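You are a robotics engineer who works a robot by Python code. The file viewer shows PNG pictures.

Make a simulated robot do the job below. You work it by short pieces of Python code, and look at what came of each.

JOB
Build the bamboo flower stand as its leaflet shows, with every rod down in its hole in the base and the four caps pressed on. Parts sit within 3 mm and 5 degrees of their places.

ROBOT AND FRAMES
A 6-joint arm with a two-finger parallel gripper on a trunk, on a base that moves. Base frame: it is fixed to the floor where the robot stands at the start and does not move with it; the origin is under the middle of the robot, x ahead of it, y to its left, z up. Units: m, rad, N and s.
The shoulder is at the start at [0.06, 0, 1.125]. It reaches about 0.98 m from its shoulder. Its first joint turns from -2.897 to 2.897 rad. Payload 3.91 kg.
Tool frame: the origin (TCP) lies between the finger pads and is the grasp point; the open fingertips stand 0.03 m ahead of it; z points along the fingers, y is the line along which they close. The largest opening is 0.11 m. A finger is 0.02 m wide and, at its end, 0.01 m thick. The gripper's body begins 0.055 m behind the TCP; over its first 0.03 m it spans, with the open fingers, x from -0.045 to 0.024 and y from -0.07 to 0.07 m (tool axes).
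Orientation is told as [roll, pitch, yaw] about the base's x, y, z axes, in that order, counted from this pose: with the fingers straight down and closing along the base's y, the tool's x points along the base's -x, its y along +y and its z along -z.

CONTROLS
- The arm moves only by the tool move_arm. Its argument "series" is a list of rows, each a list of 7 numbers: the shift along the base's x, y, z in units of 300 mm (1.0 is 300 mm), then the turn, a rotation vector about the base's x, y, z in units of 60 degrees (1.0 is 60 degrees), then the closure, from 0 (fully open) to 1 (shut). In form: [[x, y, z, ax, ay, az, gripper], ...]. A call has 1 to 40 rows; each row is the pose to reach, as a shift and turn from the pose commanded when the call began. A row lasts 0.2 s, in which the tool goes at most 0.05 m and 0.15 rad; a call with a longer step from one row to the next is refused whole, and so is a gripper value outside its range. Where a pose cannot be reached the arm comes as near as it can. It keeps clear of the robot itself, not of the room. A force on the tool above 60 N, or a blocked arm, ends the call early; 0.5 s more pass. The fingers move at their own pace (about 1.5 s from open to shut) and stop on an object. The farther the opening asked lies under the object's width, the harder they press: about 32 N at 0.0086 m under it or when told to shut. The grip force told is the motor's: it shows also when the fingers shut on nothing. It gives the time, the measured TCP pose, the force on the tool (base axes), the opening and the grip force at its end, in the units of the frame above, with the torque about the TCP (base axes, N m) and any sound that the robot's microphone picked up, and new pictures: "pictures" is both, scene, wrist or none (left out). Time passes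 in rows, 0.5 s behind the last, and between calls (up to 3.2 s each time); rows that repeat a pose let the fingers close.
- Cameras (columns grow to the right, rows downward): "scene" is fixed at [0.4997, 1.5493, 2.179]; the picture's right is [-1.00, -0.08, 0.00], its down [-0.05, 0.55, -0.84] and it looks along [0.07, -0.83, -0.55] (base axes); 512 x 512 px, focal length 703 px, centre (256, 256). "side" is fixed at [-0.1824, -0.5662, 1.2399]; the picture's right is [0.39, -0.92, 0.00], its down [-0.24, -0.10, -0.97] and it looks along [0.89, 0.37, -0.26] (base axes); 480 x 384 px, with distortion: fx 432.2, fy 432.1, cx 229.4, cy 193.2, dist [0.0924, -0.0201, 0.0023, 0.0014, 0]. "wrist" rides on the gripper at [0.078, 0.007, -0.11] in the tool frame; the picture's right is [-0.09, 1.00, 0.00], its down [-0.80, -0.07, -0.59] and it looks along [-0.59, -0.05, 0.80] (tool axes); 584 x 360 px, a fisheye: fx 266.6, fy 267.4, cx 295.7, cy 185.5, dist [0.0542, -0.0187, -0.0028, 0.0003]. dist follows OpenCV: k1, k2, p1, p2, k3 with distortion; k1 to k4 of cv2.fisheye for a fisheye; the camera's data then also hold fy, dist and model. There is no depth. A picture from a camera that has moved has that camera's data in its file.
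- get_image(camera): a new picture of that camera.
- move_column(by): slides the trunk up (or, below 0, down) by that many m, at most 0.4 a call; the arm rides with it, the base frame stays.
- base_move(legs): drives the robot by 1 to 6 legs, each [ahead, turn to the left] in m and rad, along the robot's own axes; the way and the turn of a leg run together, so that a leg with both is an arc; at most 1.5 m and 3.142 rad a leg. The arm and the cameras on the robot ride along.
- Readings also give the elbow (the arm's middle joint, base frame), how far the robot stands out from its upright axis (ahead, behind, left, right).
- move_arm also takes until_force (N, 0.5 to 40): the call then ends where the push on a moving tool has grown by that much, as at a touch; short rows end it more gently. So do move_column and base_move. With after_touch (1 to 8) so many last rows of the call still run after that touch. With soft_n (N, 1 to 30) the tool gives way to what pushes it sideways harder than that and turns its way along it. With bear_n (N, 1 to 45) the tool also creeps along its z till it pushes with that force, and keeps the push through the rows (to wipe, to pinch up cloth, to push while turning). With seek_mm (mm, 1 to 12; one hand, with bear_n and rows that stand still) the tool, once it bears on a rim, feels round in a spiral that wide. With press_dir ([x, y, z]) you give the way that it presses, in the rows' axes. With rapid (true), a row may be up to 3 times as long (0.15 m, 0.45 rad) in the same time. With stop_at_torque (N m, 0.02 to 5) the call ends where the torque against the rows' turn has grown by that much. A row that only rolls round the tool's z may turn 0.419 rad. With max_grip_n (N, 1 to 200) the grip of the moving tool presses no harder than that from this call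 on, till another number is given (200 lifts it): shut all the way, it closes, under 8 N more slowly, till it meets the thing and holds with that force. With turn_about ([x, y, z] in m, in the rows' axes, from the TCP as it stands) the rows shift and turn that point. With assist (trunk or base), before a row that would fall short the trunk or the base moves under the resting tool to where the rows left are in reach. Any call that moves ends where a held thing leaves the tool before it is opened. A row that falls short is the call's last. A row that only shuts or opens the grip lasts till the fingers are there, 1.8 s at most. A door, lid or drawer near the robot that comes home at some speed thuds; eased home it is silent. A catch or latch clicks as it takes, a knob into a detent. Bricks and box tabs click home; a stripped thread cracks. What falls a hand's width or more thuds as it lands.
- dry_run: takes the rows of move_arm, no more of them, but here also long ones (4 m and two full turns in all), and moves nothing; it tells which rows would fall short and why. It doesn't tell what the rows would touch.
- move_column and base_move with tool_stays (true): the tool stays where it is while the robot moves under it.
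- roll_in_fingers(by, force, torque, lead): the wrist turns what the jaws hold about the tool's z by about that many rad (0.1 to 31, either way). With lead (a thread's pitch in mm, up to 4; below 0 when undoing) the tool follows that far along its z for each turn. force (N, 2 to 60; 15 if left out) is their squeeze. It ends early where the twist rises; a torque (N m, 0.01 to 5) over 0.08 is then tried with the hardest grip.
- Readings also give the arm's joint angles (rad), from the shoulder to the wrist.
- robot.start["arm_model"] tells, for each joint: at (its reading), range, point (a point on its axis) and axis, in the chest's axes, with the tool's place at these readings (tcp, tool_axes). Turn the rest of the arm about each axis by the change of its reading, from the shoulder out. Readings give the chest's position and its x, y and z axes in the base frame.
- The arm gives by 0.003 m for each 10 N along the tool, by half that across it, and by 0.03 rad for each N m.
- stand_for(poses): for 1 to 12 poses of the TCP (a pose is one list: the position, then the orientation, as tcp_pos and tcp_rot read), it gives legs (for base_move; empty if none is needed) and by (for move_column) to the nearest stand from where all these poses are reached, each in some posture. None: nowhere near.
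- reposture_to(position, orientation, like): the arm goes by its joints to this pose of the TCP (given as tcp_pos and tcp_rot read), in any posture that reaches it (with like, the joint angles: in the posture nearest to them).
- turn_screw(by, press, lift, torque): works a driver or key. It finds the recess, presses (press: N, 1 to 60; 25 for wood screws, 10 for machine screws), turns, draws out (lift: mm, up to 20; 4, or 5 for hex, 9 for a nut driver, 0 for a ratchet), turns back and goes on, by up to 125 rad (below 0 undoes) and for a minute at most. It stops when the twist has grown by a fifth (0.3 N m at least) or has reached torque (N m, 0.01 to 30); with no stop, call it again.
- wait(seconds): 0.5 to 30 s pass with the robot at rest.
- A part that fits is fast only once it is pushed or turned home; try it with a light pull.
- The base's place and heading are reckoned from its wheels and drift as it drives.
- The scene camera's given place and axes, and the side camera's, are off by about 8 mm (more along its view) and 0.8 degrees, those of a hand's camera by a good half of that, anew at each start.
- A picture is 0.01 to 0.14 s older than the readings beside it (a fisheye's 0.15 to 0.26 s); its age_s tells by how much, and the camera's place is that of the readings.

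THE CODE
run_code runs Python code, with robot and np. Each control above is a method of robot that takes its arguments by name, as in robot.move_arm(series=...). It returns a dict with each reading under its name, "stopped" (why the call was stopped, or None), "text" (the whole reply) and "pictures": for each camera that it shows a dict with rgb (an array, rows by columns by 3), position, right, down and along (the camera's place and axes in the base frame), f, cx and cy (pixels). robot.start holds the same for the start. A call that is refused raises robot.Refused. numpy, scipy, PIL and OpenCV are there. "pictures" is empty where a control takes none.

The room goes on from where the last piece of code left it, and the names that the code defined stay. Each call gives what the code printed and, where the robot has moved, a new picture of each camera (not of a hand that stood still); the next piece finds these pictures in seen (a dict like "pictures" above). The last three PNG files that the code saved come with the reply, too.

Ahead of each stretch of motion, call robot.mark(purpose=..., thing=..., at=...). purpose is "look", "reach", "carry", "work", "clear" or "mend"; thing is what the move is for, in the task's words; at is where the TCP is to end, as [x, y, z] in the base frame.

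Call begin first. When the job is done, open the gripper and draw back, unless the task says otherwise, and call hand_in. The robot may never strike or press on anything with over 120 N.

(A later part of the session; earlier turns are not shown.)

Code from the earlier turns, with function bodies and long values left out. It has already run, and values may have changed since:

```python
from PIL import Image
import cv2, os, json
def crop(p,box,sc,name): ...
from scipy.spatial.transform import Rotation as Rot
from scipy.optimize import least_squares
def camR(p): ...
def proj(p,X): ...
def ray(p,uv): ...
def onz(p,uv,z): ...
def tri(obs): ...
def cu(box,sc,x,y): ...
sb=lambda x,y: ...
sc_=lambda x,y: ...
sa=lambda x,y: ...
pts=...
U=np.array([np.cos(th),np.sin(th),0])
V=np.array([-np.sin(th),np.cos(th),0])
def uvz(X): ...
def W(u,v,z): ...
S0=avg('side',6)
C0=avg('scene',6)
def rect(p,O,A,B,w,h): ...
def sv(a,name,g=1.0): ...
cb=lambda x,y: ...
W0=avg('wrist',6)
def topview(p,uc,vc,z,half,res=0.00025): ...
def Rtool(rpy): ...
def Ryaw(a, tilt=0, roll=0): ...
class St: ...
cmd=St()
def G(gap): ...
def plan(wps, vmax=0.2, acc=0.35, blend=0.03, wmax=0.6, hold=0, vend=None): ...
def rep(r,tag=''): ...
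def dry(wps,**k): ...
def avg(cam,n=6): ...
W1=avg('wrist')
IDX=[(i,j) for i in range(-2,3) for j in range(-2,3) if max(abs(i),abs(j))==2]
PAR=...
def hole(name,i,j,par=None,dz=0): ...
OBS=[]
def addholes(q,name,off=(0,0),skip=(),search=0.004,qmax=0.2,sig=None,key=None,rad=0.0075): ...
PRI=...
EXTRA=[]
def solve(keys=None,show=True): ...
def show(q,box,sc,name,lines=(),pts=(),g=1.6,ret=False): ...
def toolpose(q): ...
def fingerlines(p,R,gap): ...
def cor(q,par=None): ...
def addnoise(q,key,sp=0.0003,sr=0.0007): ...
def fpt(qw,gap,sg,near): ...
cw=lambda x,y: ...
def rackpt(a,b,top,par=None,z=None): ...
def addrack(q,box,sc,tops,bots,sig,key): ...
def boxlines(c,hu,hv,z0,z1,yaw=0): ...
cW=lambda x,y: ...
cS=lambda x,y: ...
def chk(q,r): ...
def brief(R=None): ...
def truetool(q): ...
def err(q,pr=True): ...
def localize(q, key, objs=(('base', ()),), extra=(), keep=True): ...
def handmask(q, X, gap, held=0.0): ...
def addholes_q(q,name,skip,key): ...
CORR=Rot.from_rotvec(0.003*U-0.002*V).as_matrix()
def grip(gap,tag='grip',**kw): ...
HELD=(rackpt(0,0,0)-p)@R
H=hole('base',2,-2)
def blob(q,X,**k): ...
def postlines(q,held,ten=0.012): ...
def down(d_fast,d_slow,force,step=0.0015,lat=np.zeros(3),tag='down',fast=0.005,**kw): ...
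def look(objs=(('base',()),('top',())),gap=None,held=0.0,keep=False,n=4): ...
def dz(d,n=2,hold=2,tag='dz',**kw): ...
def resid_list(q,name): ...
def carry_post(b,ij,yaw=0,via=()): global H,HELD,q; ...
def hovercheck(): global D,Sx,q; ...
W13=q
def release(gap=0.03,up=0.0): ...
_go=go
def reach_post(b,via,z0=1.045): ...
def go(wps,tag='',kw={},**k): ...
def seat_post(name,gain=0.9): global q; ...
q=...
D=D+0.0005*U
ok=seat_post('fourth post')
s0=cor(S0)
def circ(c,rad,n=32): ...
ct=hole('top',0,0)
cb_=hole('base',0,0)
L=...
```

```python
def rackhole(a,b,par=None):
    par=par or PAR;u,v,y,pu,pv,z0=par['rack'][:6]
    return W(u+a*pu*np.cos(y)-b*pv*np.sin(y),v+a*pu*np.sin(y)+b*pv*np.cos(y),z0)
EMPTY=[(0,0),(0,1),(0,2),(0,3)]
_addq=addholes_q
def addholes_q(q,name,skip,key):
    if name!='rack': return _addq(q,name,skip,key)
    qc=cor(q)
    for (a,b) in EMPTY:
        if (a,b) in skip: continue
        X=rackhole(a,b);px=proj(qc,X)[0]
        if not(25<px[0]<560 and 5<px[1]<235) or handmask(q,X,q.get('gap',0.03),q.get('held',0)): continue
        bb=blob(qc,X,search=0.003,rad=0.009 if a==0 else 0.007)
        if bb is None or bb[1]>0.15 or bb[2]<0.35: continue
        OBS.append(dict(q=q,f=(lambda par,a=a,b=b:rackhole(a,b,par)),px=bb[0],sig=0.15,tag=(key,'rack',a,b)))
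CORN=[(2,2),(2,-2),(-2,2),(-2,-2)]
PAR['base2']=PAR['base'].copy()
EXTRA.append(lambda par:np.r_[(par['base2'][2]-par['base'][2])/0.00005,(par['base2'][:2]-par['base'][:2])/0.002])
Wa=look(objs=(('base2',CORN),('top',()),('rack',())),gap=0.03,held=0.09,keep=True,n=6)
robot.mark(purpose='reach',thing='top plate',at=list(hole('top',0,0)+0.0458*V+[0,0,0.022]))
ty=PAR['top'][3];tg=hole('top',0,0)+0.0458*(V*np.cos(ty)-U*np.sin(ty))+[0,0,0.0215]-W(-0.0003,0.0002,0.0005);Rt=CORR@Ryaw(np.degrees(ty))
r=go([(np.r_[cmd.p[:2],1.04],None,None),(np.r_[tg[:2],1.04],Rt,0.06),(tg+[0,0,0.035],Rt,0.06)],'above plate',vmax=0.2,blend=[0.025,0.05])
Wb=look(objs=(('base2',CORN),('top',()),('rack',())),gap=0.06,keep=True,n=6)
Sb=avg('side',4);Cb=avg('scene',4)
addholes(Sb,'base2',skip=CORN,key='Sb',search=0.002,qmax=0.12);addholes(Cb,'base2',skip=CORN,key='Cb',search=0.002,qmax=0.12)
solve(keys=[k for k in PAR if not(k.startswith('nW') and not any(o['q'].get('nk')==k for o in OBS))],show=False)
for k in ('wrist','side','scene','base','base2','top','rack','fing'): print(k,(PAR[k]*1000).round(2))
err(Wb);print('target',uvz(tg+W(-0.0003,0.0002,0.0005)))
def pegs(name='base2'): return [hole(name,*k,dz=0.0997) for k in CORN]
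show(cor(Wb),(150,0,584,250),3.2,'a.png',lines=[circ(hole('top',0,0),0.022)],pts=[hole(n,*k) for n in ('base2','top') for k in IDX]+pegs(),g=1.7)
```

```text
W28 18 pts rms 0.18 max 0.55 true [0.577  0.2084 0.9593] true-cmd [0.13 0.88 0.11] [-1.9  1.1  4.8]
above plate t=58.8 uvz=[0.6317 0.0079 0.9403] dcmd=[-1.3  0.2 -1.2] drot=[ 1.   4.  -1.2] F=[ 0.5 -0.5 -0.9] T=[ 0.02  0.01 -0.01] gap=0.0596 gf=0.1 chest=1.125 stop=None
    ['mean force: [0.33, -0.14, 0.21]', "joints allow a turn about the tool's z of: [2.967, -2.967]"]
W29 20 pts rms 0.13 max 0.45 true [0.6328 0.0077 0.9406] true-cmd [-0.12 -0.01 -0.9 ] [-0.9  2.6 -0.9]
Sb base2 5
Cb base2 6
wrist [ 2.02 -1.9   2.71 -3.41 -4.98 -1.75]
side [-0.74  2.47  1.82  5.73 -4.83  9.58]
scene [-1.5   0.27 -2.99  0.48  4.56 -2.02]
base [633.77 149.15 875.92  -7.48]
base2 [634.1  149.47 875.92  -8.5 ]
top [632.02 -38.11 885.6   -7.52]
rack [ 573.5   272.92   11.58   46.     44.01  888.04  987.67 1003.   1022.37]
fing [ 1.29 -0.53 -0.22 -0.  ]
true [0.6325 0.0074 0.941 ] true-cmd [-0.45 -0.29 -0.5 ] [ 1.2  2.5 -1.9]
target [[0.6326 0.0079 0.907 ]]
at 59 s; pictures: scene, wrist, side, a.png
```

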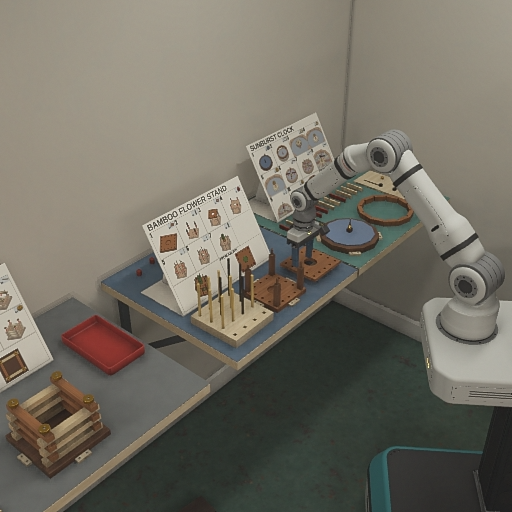

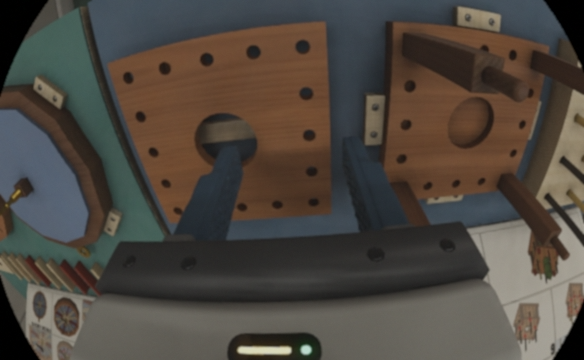

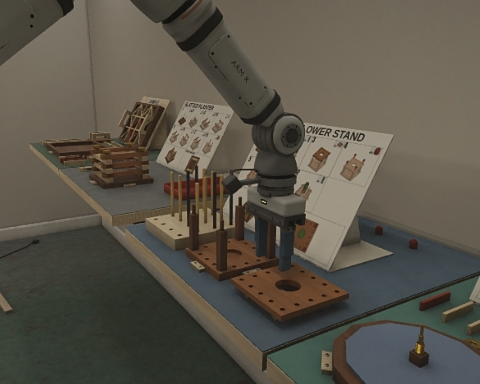

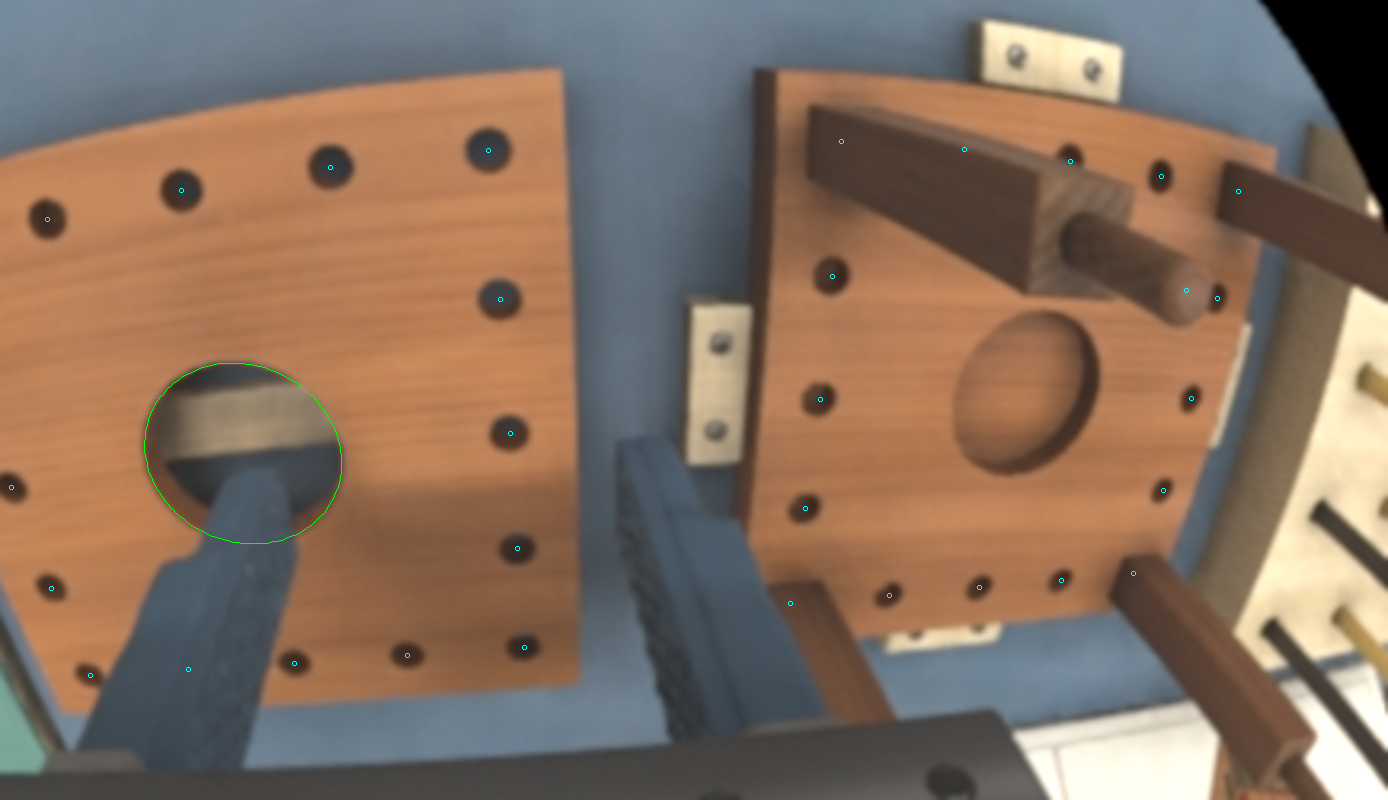

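```python
r=down(0.024,0.0098,5,lat=W(0.0002,0.0005,0),step=0.0025)
if r['stopped'] is None:
    r=grip(0.0)
    Wc=look(objs=(('base2',CORN),('rack',())),gap=0.052,n=6)
    def fitplate(q,name='topnow',start='top',search=0.003):
        PAR[name]=np.r_[PAR[start][:4],PAR[start][4:6] if len(PAR[start])>4 else [0,0]];n0=len(OBS)
        for it in range(2):
            del OBS[n0:];_addq(q,name,(),'x');g=OBS[n0:];px=np.array([o['px'] for o in g]);qc=cor(q)
            def f(x):
                par=dict(PAR);par[name]=x;return ((proj(qc,np.array([o['f'](par) for o in g]))-px)/0.15).ravel()
            R=least_squares(f,PAR[name],loss='soft_l1',x_scale=0.001);PAR[name]=R.x
        del OBS[n0:];print(name,len(g),(PAR[name]*1000).round(2),'rms',(np.sqrt((R.fun**2).mean())*0.15).round(2))
    fitplate(Wc);print(PAR['top']*1000)
    show(cor(Wc),(100,0,584,250),3,'a.png',pts=[hole(n,*k) for n in ('base2','topnow') for k in IDX]+pegs(),g=1.7)
```

```text
down t=61.1 uvz=[0.6316 0.0093 0.9072] dcmd=[-1.6  1.1 -0.5] drot=[1.  4.  0.8] F=[0.2 0.3 0.4] T=[-0.01 -0.02 -0.02] gap=0.0596 gf=0.0 chest=1.1251 stop=None
    ["joints allow a turn about the tool's z of: [2.967, -2.967]"]
grip t=62.2 uvz=[0.6319 0.0094 0.9071] dcmd=[-1.3  1.2 -0.6] drot=[-1.   4.  -1.2] F=[ 0.2 -0.8  1.5] T=[-0.03  0.01 -0.01] gap=0.0487 gf=32.3 chest=1.1251 stop=None
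    ['mean force: [-0.2, -0.07, 0.14]', "joints allow a turn about the tool's z of: [2.967, -2.967]"]
W30 4 pts rms 0.1 max 0.16 true [0.6329 0.0085 0.9073] true-cmd [-0.21  0.28 -0.37] [-0.3  3.3 -4. ]
topnow 10 [631.88 -38.52 885.85 -11.06  -0.1   -1.94] rms 0.07
[632.0185 -38.109  885.5983  -7.525 ]
at 62 s; pictures: scene, wrist, side, a.png
```

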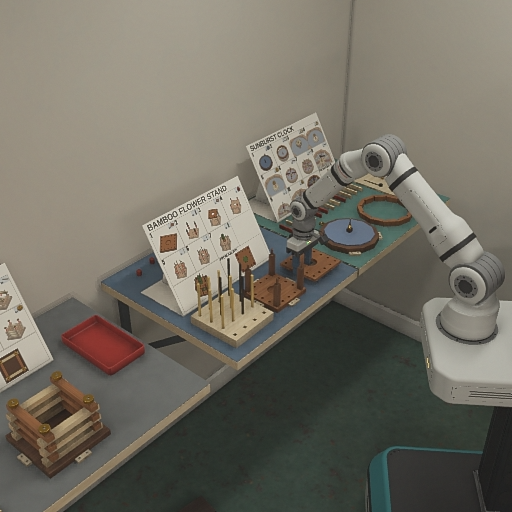

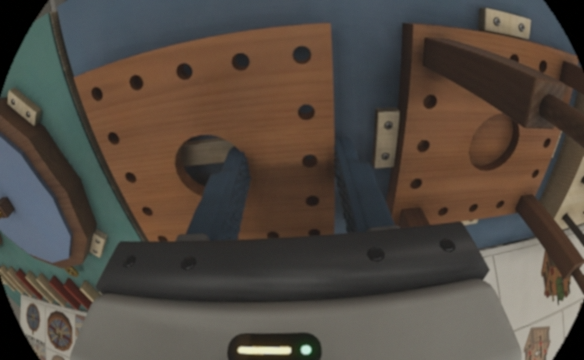

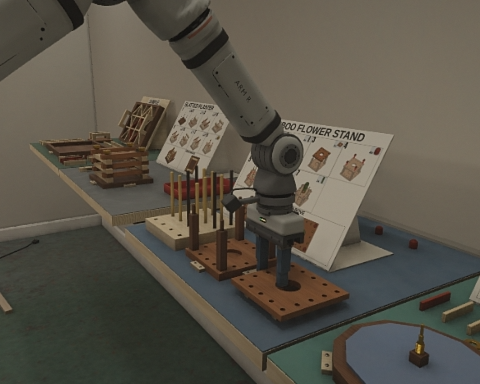

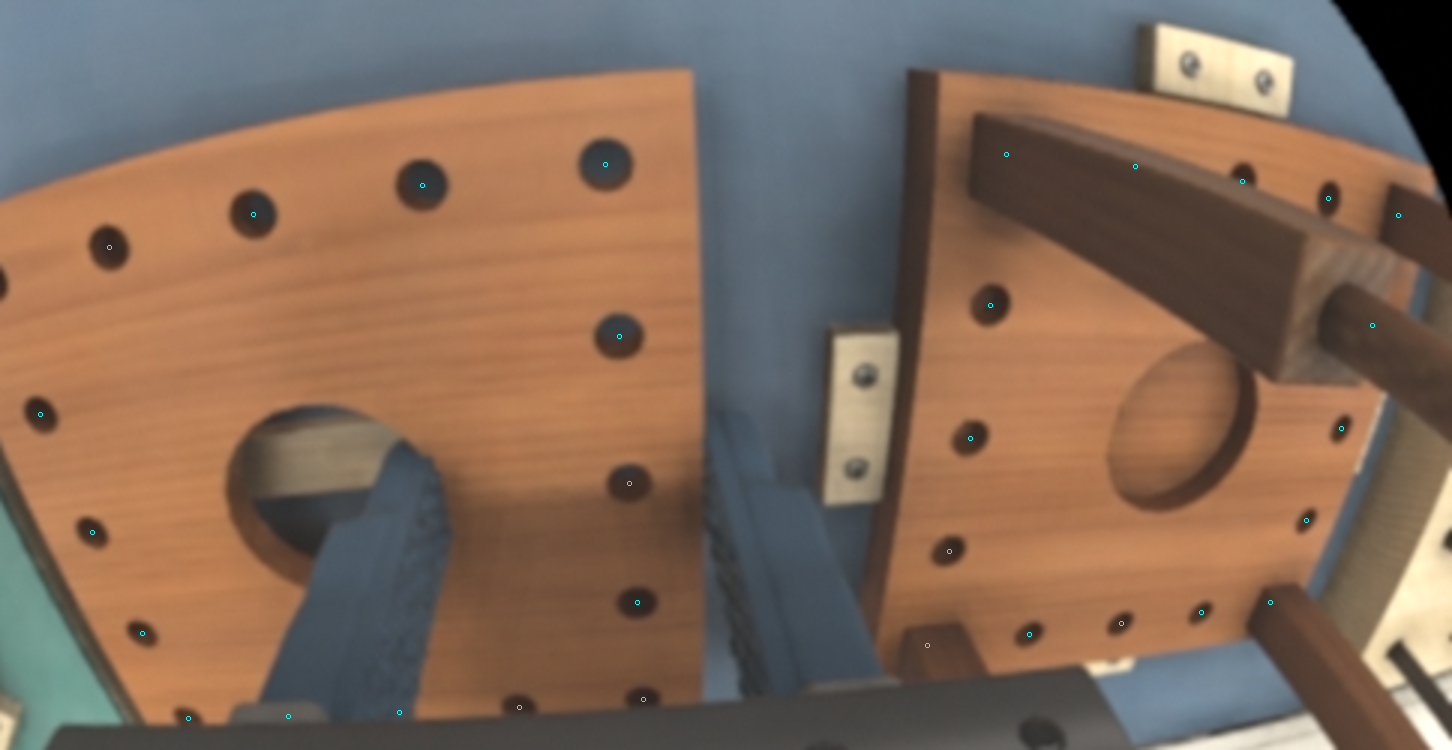

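```python
p,R=truetool(Wc);PH=(hole('topnow',0,0)-p)@R;print('plate in tool',PH)
dyaw=PAR['base2'][3]-PAR['topnow'][3]
Rn=Rot.from_euler('z',dyaw).as_matrix()@R;Rc=Rot.from_euler('z',dyaw).as_matrix()@cmd.R
ZP=PAR['base2'][2]+0.0997
goal=np.r_[hole('base2',0,0)[:2],ZP+0.010+0.012]
tg=goal-Rn@PH-W(-0.0003,0.0005,0)
robot.mark(purpose='carry',thing='top plate',at=list(tg-[0,0,0.032]))
r=go([(np.r_[cmd.p[:2],tg[2]+0.02],None,None),(tg+[0,0,0.02],Rc,None),(tg,Rc,None)],'plate hover',vmax=0.13,acc=0.25,blend=[0.035,0.018],hold=3)
Wd=avg('wrist',6);Wd['gap']=0.052;Wd['held']=0;Sd=avg('side',4);Cd=avg('scene',4)
localize(Wd,'Wd',(('rack',()),),keep=False)
PAR['guess']=np.r_[uvz(goal)[0],PAR['base2'][3]];fitplate(Wd,start='guess');print(PAR['base2']*1000)
P2=[hole('topnow',*k) for k in IDX]
show(cor(Wd),(60,0,584,250),2.8,'a.png',pts=P2+pegs()+[rackhole(*k) for k in EMPTY],g=1.7)
show(cor(Sd),(175,170,295,280),11,'b.png',pts=P2+pegs(),g=2.0)
```

```text
plate in tool [ 0.0005 -0.0471  0.0213]
plate hover t=66.5 uvz=[0.6337 0.1969 1.0193] dcmd=[-1.6  0.9  0.2] drot=[ 1.   5.  -3.8] F=[ 0.6 -0.1 -0.6] T=[ 0.02 -0.02 -0.03] gap=0.0483 gf=31.8 chest=1.125 stop=None
    ['mean force: [0.14, -0.23, -0.65]', "joints allow a turn about the tool's z of: [2.618, -3.142]"]
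Wd 4 pts rms 0.02 max 0.04 true [0.6353 0.1971 1.0197] true-cmd [-0.04  1.12  0.64] [ 3.   3.1 -3.6]
topnow 10 [634.36 150.09 998.92  -7.14  -0.72  18.34] rms 0.74
[634.1    149.4696 875.9242  -8.505 ]
at 67 s; pictures: scene, wrist, side, a.png, b.png
```

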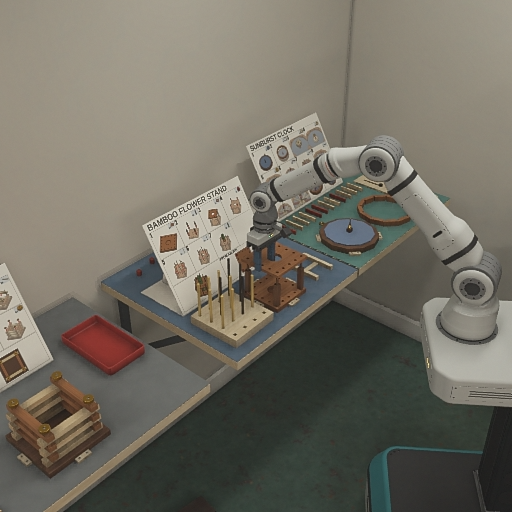

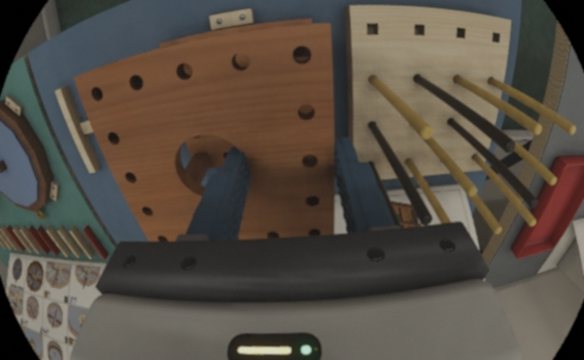

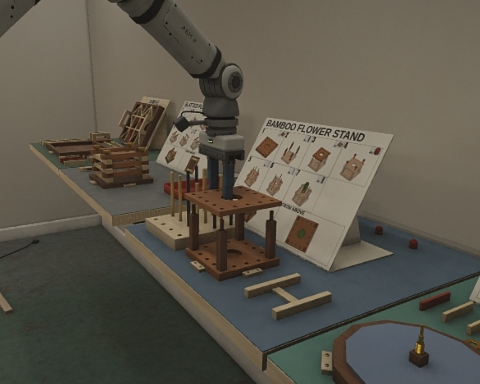

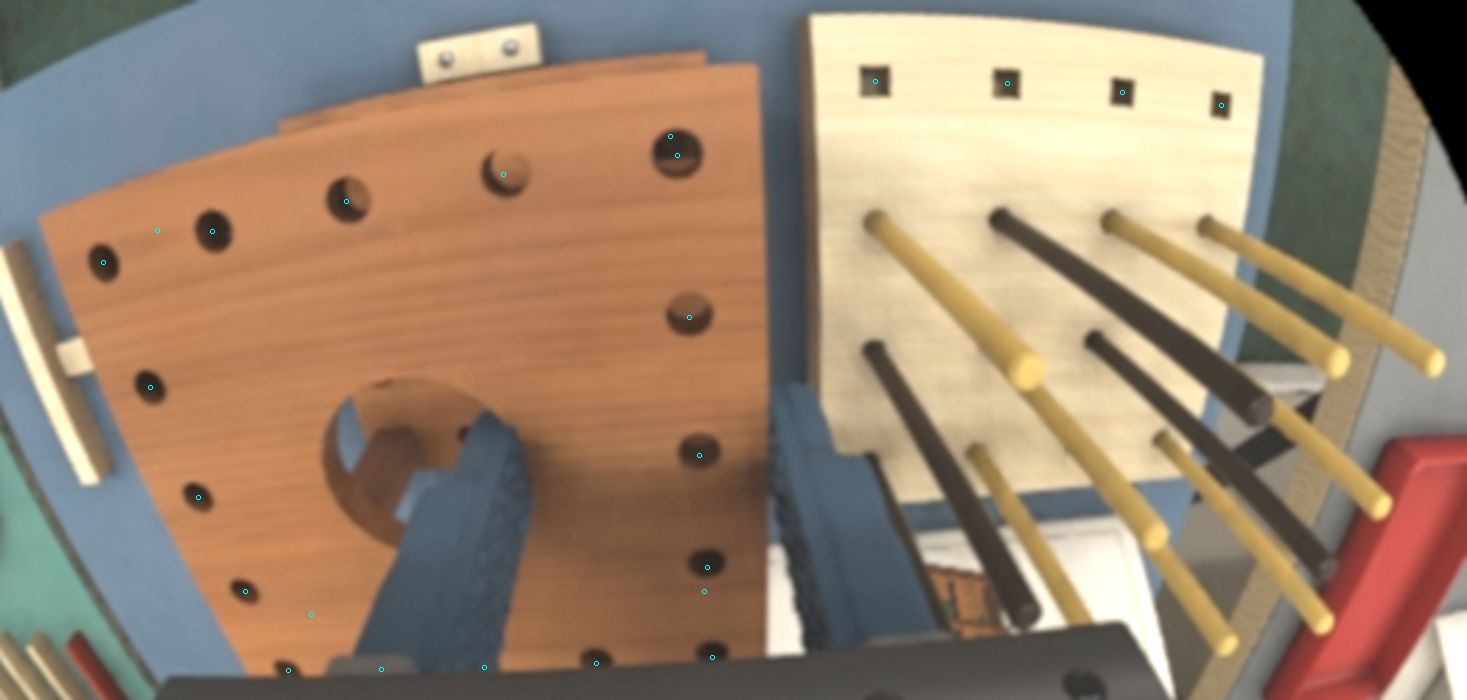

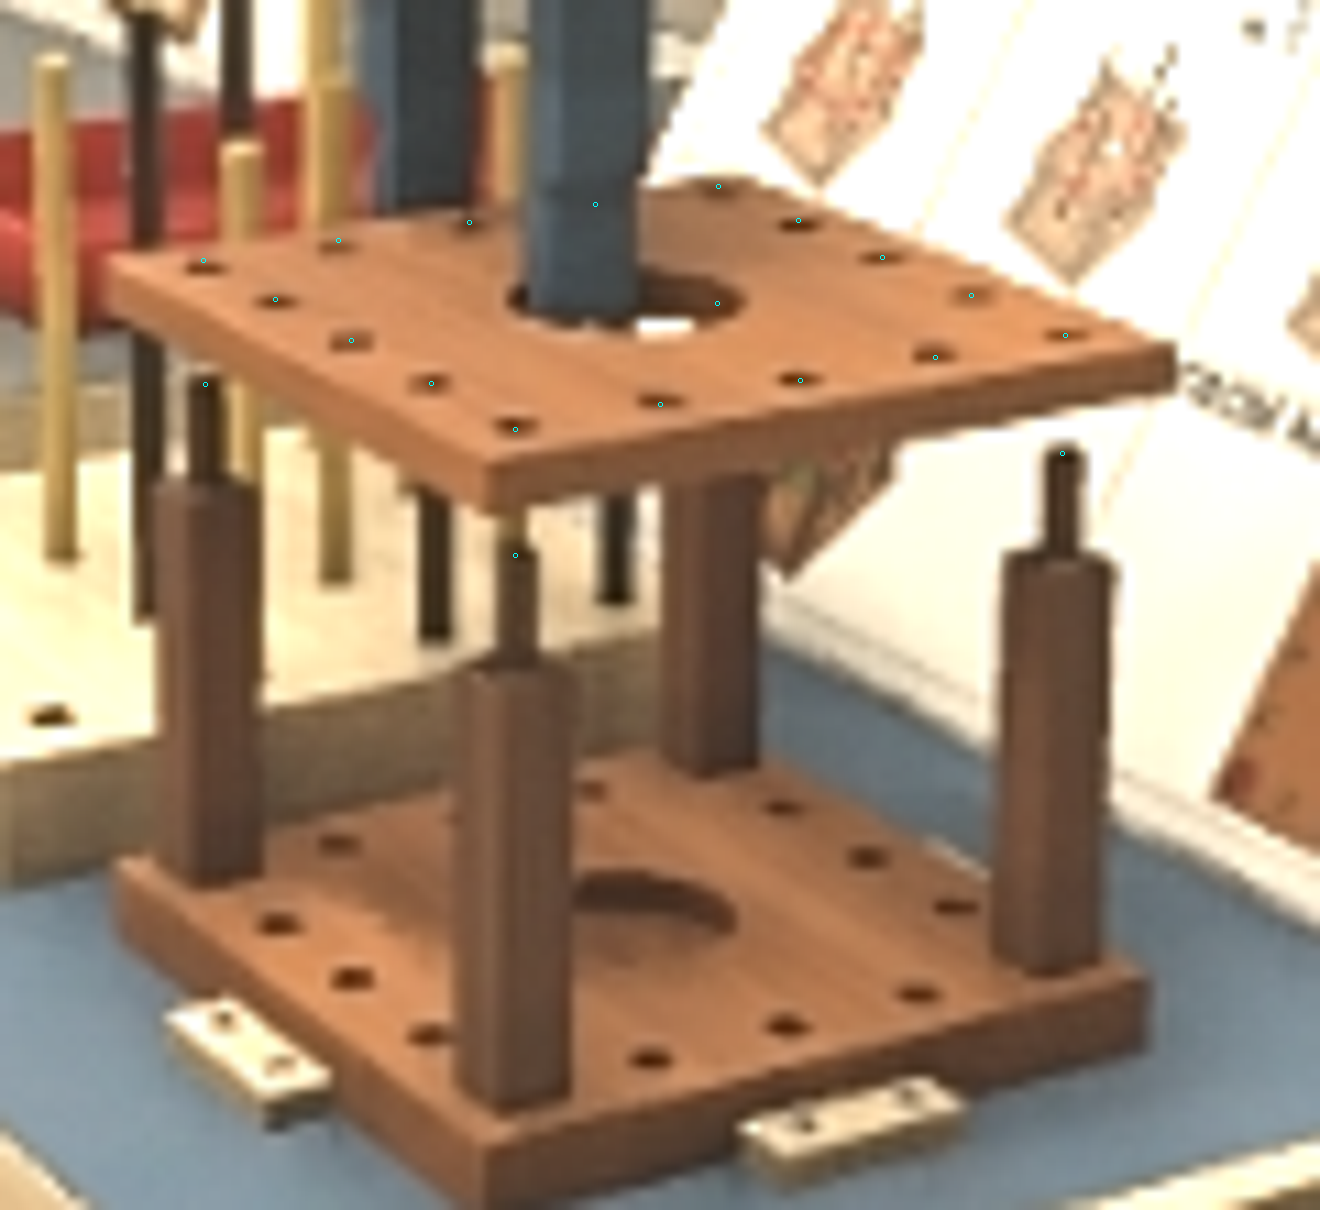

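```python
def ecc(a,b,box):
    A=a['rgb'][box[1]:box[3],box[0]:box[2],0].astype(np.float32);B=b['rgb'][box[1]:box[3],box[0]:box[2],0].astype(np.float32)
    M=np.eye(2,3,dtype=np.float32);cc,M=cv2.findTransformECC(A,B,M,cv2.MOTION_TRANSLATION,(3,100,1e-6),None,1);return M[:,2].round(2),round(cc,3)
for bx in [(88,84,106,102),(127,74,145,92),(104,130,122,148),(122,169,140,187),(301,192,321,210),(300,152,320,170)]: print(ecc(Wc,Wd,bx))
fitplate(Wc,name='topc');p,R=truetool(Wc);PHS={k:(hole('topc',*k)-p)@R for k in IDX+[(0,0)]}
def platefit(q,Ss,show_=True):
    n0=len(OBS);addholes_q(q,'rack',(),'x');g=OBS[n0:];del OBS[n0:]
    for it in range(2):
        p,R=truetool(q);ob=[]
        for S in Ss:
            sc=cor(S)
            for k in IDX:
                b=blob(sc,p+R@PHS[k],search=0.002,rad=0.0075)
                if b is not None and b[1]<0.13 and b[2]>0.4: ob.append((sc,k,b[0],S['cam']))
        def f(x):
            par=dict(PAR);par[q['nk']]=x;qc=cor(q,par);par['wrist']=np.zeros(6);p,R=toolpose(cor(q,par))
            return np.r_[((proj(qc,[o['f'](PAR) for o in g])-[o['px'] for o in g])/0.12).ravel(),np.concatenate([(proj(sc,p+R@PHS[k])[0]-px)/0.2 for sc,k,px,_ in ob]),x/PRI[q['nk']]]
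        Rr=least_squares(f,PAR[q['nk']],loss='soft_l1',x_scale=0.001);PAR[q['nk']]=Rr.x
    p,R=truetool(q);err(q)
    for c in ('side','scene'):
        rs=np.array([proj(sc,p+R@PHS[k])[0]-px for sc,k,px,cc in ob if cc==c])
        if len(rs): print(c,len(rs),rs.mean(0).round(2),rs.std(0).round(2))
    Es=np.array([uvz(p+R@(PHS[k]+[0,0,0.01])-hole('base2',*k,dz=0.0997))[0] for k in CORN]);print((Es*1000).round(2))
    return Es
Es=platefit(Wd,[Sd,Cd])
p,R=truetool(Wd);P2=[p+R@PHS[k] for k in IDX]
show(cor(Sd),(175,170,295,280),11,'b.png',pts=P2+pegs(),g=2.0)
show(cor(Cd),(230,225,315,315),12,'c.png',pts=P2+pegs(),g=1.8)
```

```text
(array([ 0.04, -0.02], dtype=float32), 0.999)
(array([0.  , 0.03], dtype=float32), 0.999)
(array([ 0.01, -0.01], dtype=float32), 0.999)
(array([ 0.06, -0.05], dtype=float32), 0.998)
(array([0.19, 0.07], dtype=float32), 0.982)
(array([0.04, 0.12], dtype=float32), 0.976)
topc 10 [631.88 -38.52 885.85 -11.06  -0.1   -1.94] rms 0.07
true [0.6354 0.1972 1.0199] true-cmd [0.04 1.22 0.84] [ 2.1  3.5 -3.4]
side 13 [0.02 0.03] [0.11 0.1 ]
scene 10 [ 0.03 -0.03] [0.08 0.06]
[[ 0.31  0.86 12.74]
 [ 0.39  0.86 12.68]
 [ 0.31  0.78 12.77]
 [ 0.39  0.78 12.7 ]]
at 67 s; pictures: b.png, c.png
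```

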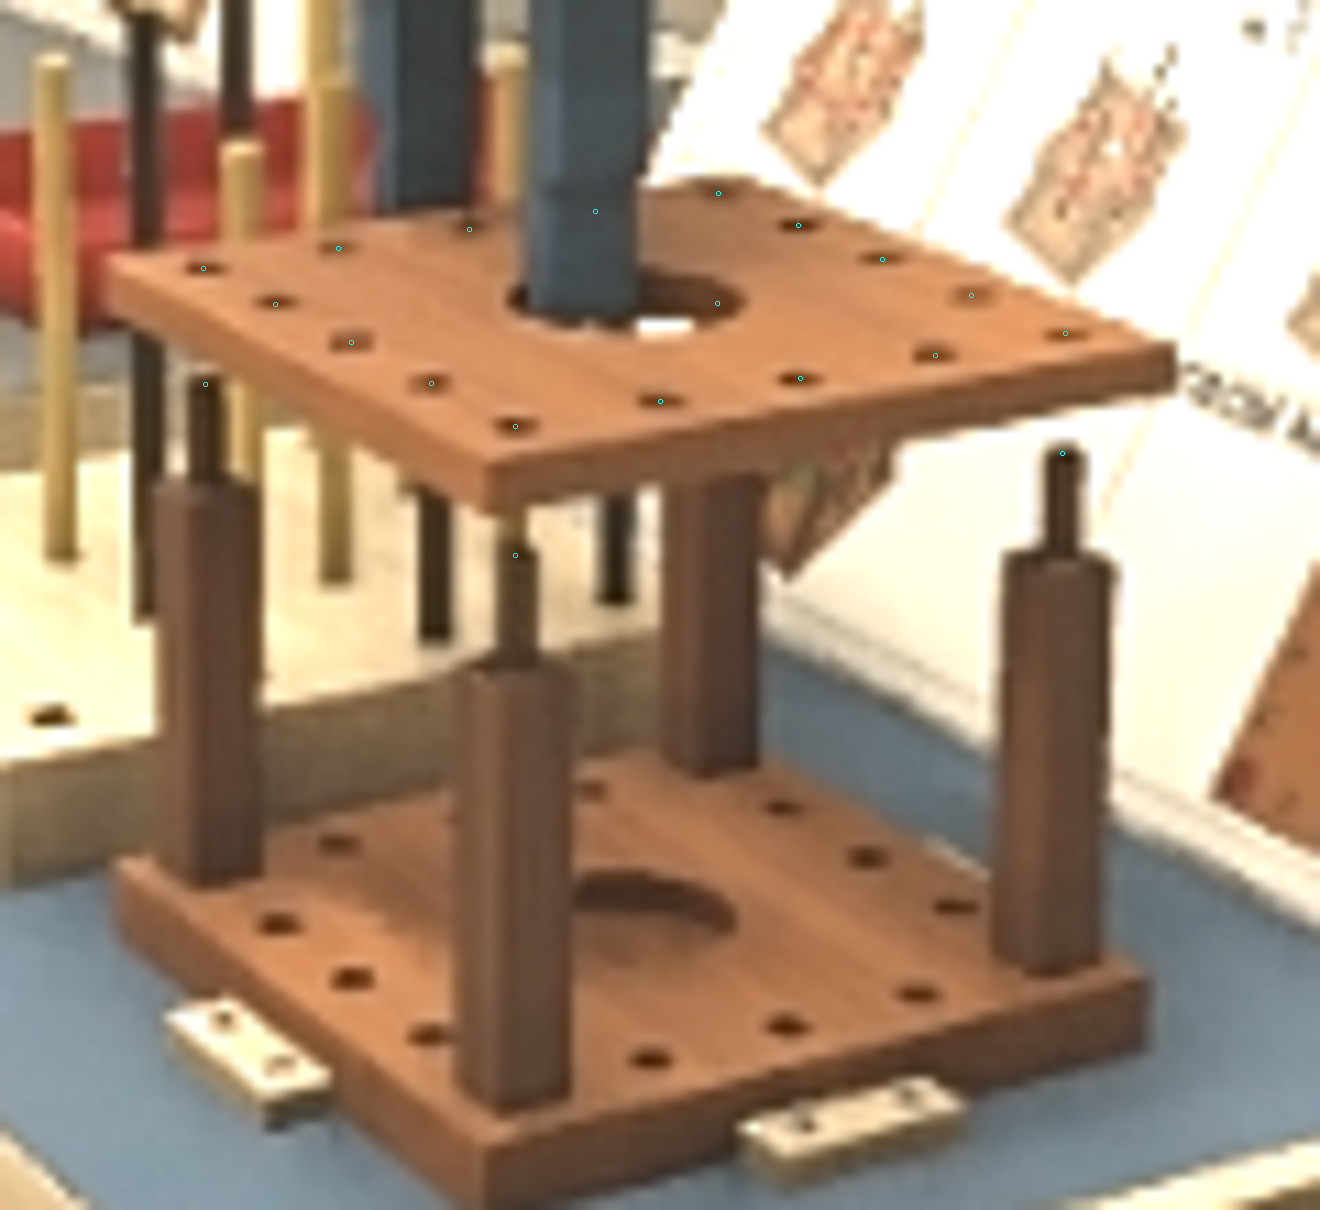

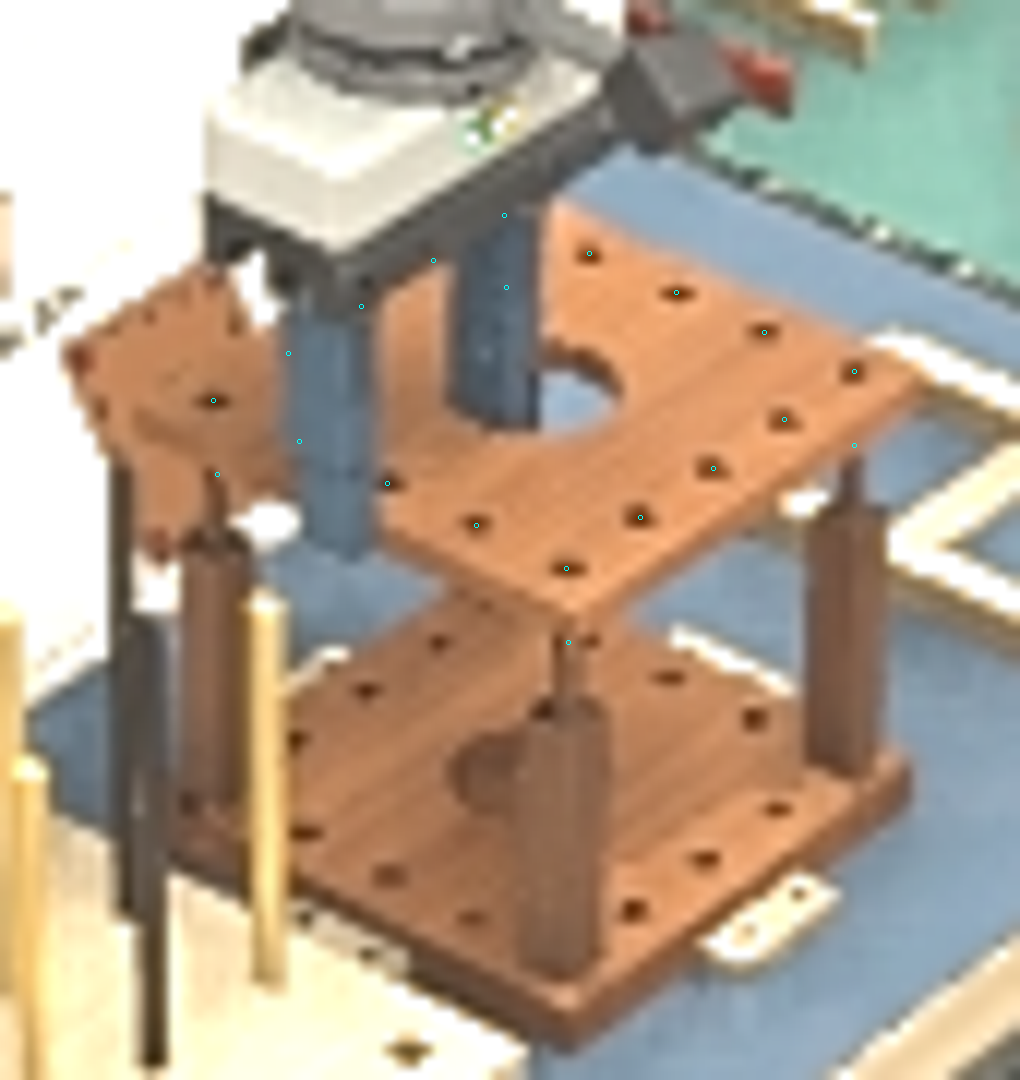

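```python
r=down(0.0095,0.027,4,lat=W(-0.0001,-0.0007,0),step=0.0018)
Wd=avg('wrist',6);Wd['gap']=0.052;Wd['held']=0;Sd=avg('side',4);Cd=avg('scene',4)
localize(Wd,'Wd',(('rack',()),),keep=False);Es=platefit(Wd,[Sd,Cd])
p,R=truetool(Wd);P2=[p+R@PHS[k] for k in IDX]
show(cor(Sd),(175,170,295,280),11,'b.png',pts=P2+pegs(),g=2.0)
```

```text
down t=70.4 uvz=[0.634  0.1974 0.9869] dcmd=[-1.3  2.2  0. ] drot=[-1.   4.  -3.8] F=[ 0.1 -0.4  0.9] T=[-0.04 -0.04 -0.03] gap=0.0483 gf=32.1 chest=1.125 stop=stopped in row 17: the force on the tool changed by as much as was asked; the commanded pose now lies on the row's line, as far along as the tool got
    ["joints allow a turn about the tool's z of: [2.618, -3.142]", "stopped in row 17: the force on the tool changed by as much as was asked; the commanded pose now lies on the row's line, as far along as the tool got"]
Wd 4 pts rms 0.02 max 0.03 true [0.6353 0.1964 0.9877] true-cmd [0.08 1.18 0.83] [-0.5  1.  -3.4]
true [0.6353 0.1964 0.9875] true-cmd [0.07 1.12 0.56] [ 0.4  1.5 -3.9]
side 9 [ 0.01 -0.03] [0.07 0.12]
scene 7 [-0.01  0.02] [0.08 0.07]
[[  0.31  -0.03 -19.64]
 [  0.33  -0.03 -19.5 ]
 [  0.31  -0.04 -19.84]
 [  0.33  -0.04 -19.7 ]]
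at 70 s; pictures: scene, wrist, side, b.png
```

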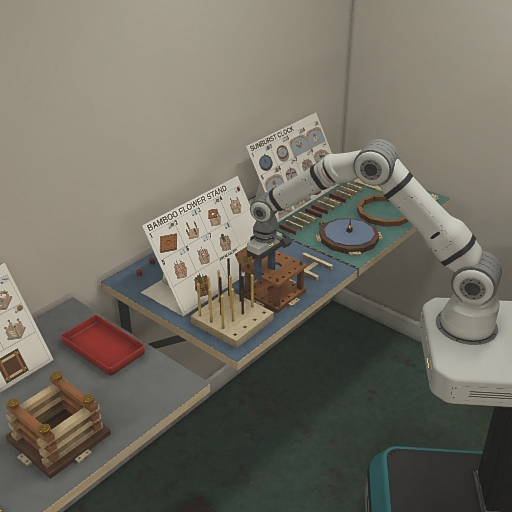

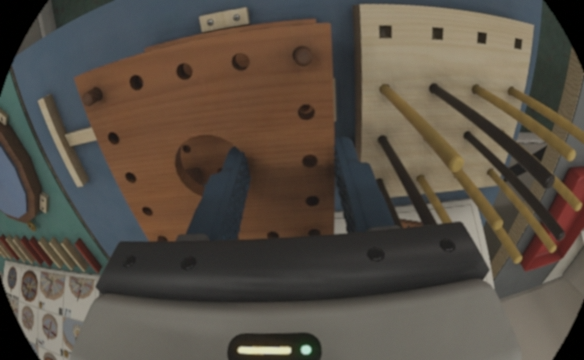

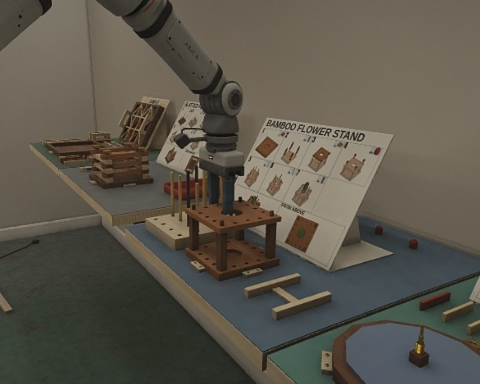

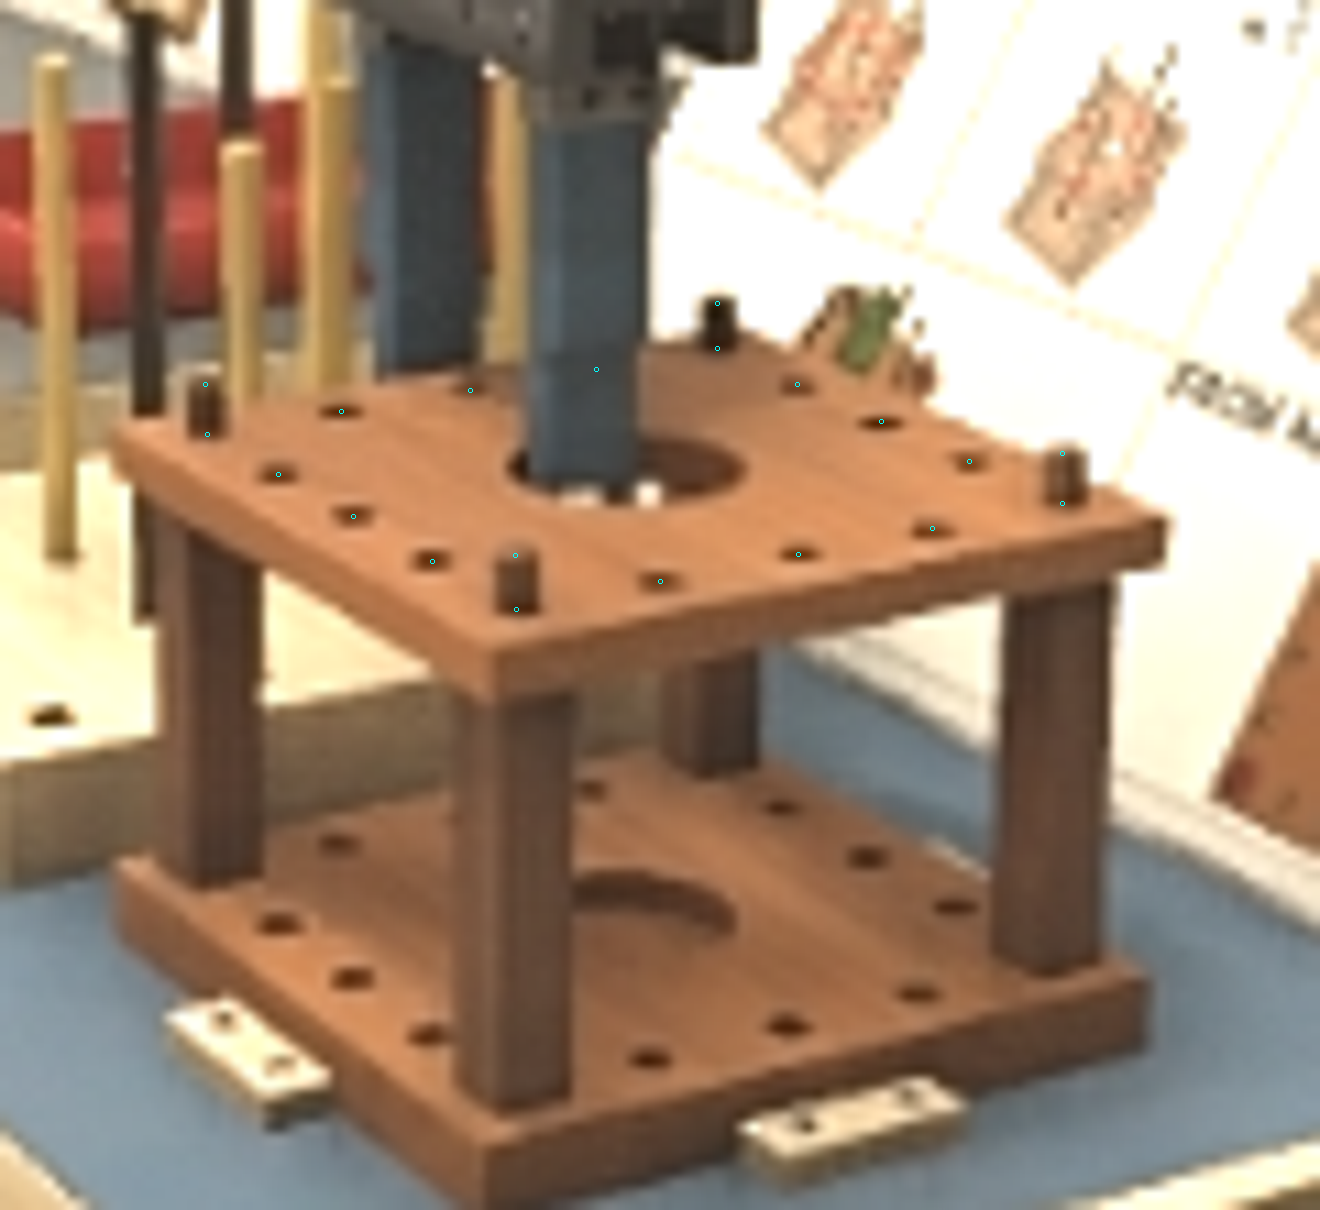

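```python
robot.mark(purpose='clear',thing='top plate',at=list(cmd.p+[0,0,0.08]))
release(0.06)
s0=cor(S0);c0=cor(C0);w0=cor(W0);zt=PAR['base'][2]-0.015
for k in ('leaf_tl','leaf_tr','leaf_br'): X,e=tri([(c0,pts[k][0]),(s0,pts[k][1])]);print(k,uvz(X),e)
CAPS=list(onz(s0,[cu((340,190),7,513,378),cu((340,190),7,272,282)],zt+0.009))+list(onz(c0,[cu((90,200),7,433,423),cu((90,200),7,343,507)],zt+0.009));print(uvz(np.array(CAPS)))
print('table corners scene',uvz(onz(c0,[cu((90,200),7,80,575),sb(528,908),sb(1072,487)],zt)))
print('foot',uvz(onz(c0,[cu((90,200),7,355,648),cu((90,200),7,652,812),cu((90,200),7,510,570)],zt)),uvz(onz(s0,[cu((340,190),7,376,445),cu((340,190),7,146,360),cu((340,190),7,120,180),cu((340,190),7,975,465)],zt)))
show(s0,(310,110,480,300),6,'a.png',g=2.2)
show(c0,(60,170,230,340),6,'b.png',g=1.5)
o1=show(w0,(370,0,520,110),5,None,g=2.0,ret=True);o2=show(cor(W13),(440,0,584,183),3,None,g=2.0,ret=True)
im=np.zeros((550,750+432,3),np.uint8);im[:,:750]=o1;im[:549,750:]=o2;Image.fromarray(im).save('c.png')
```

```text
release t=70.9 uvz=[0.6337 0.1954 0.9876] dcmd=[-1.5  0.1  0.7] drot=[-1.   4.  -3.8] F=[-0.3 -0.7 -0.6] T=[-0.02  0.01  0.01] gap=0.0604 gf=0.1 chest=1.125 stop=None
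    ['mean force: [-0.19, 0.05, 0.17]', "joints allow a turn about the tool's z of: [2.618, -3.142]"]
leaf_tl [[0.9181 0.4181 1.1258]] [array([0. , 0.3]), array([ 0.2, -0.2])]
leaf_tr [[ 0.9167 -0.0014  1.125 ]] [array([-0.,  0.]), array([-0.,  0.])]
leaf_br [[ 0.7681 -0.0003  0.8641]] [array([-0.1, -0.1]), array([-0.1,  0.2])]
[[1.0281 0.0016 0.8699]
 [1.0343 0.1008 0.8699]
 [1.0616 0.2781 0.8699]
 [1.0412 0.3541 0.8699]]
table corners scene [[ 1.1036  0.4615  0.8609]
 [ 0.5109  0.4657  0.8609]
 [ 0.5088 -0.1396  0.8609]]
foot [[0.9626 0.4183 0.8609]
 [0.7735 0.4169 0.8609]
 [0.9533 0.3308 0.8609]] [[ 0.9618  0.0004  0.8609]
 [ 0.9557  0.086   0.8609]
 [ 1.0997  0.2274  0.8609]
 [ 1.109  -0.0982  0.8609]]
at 71 s; pictures: scene, wrist, side, a.png, b.png, c.png
```

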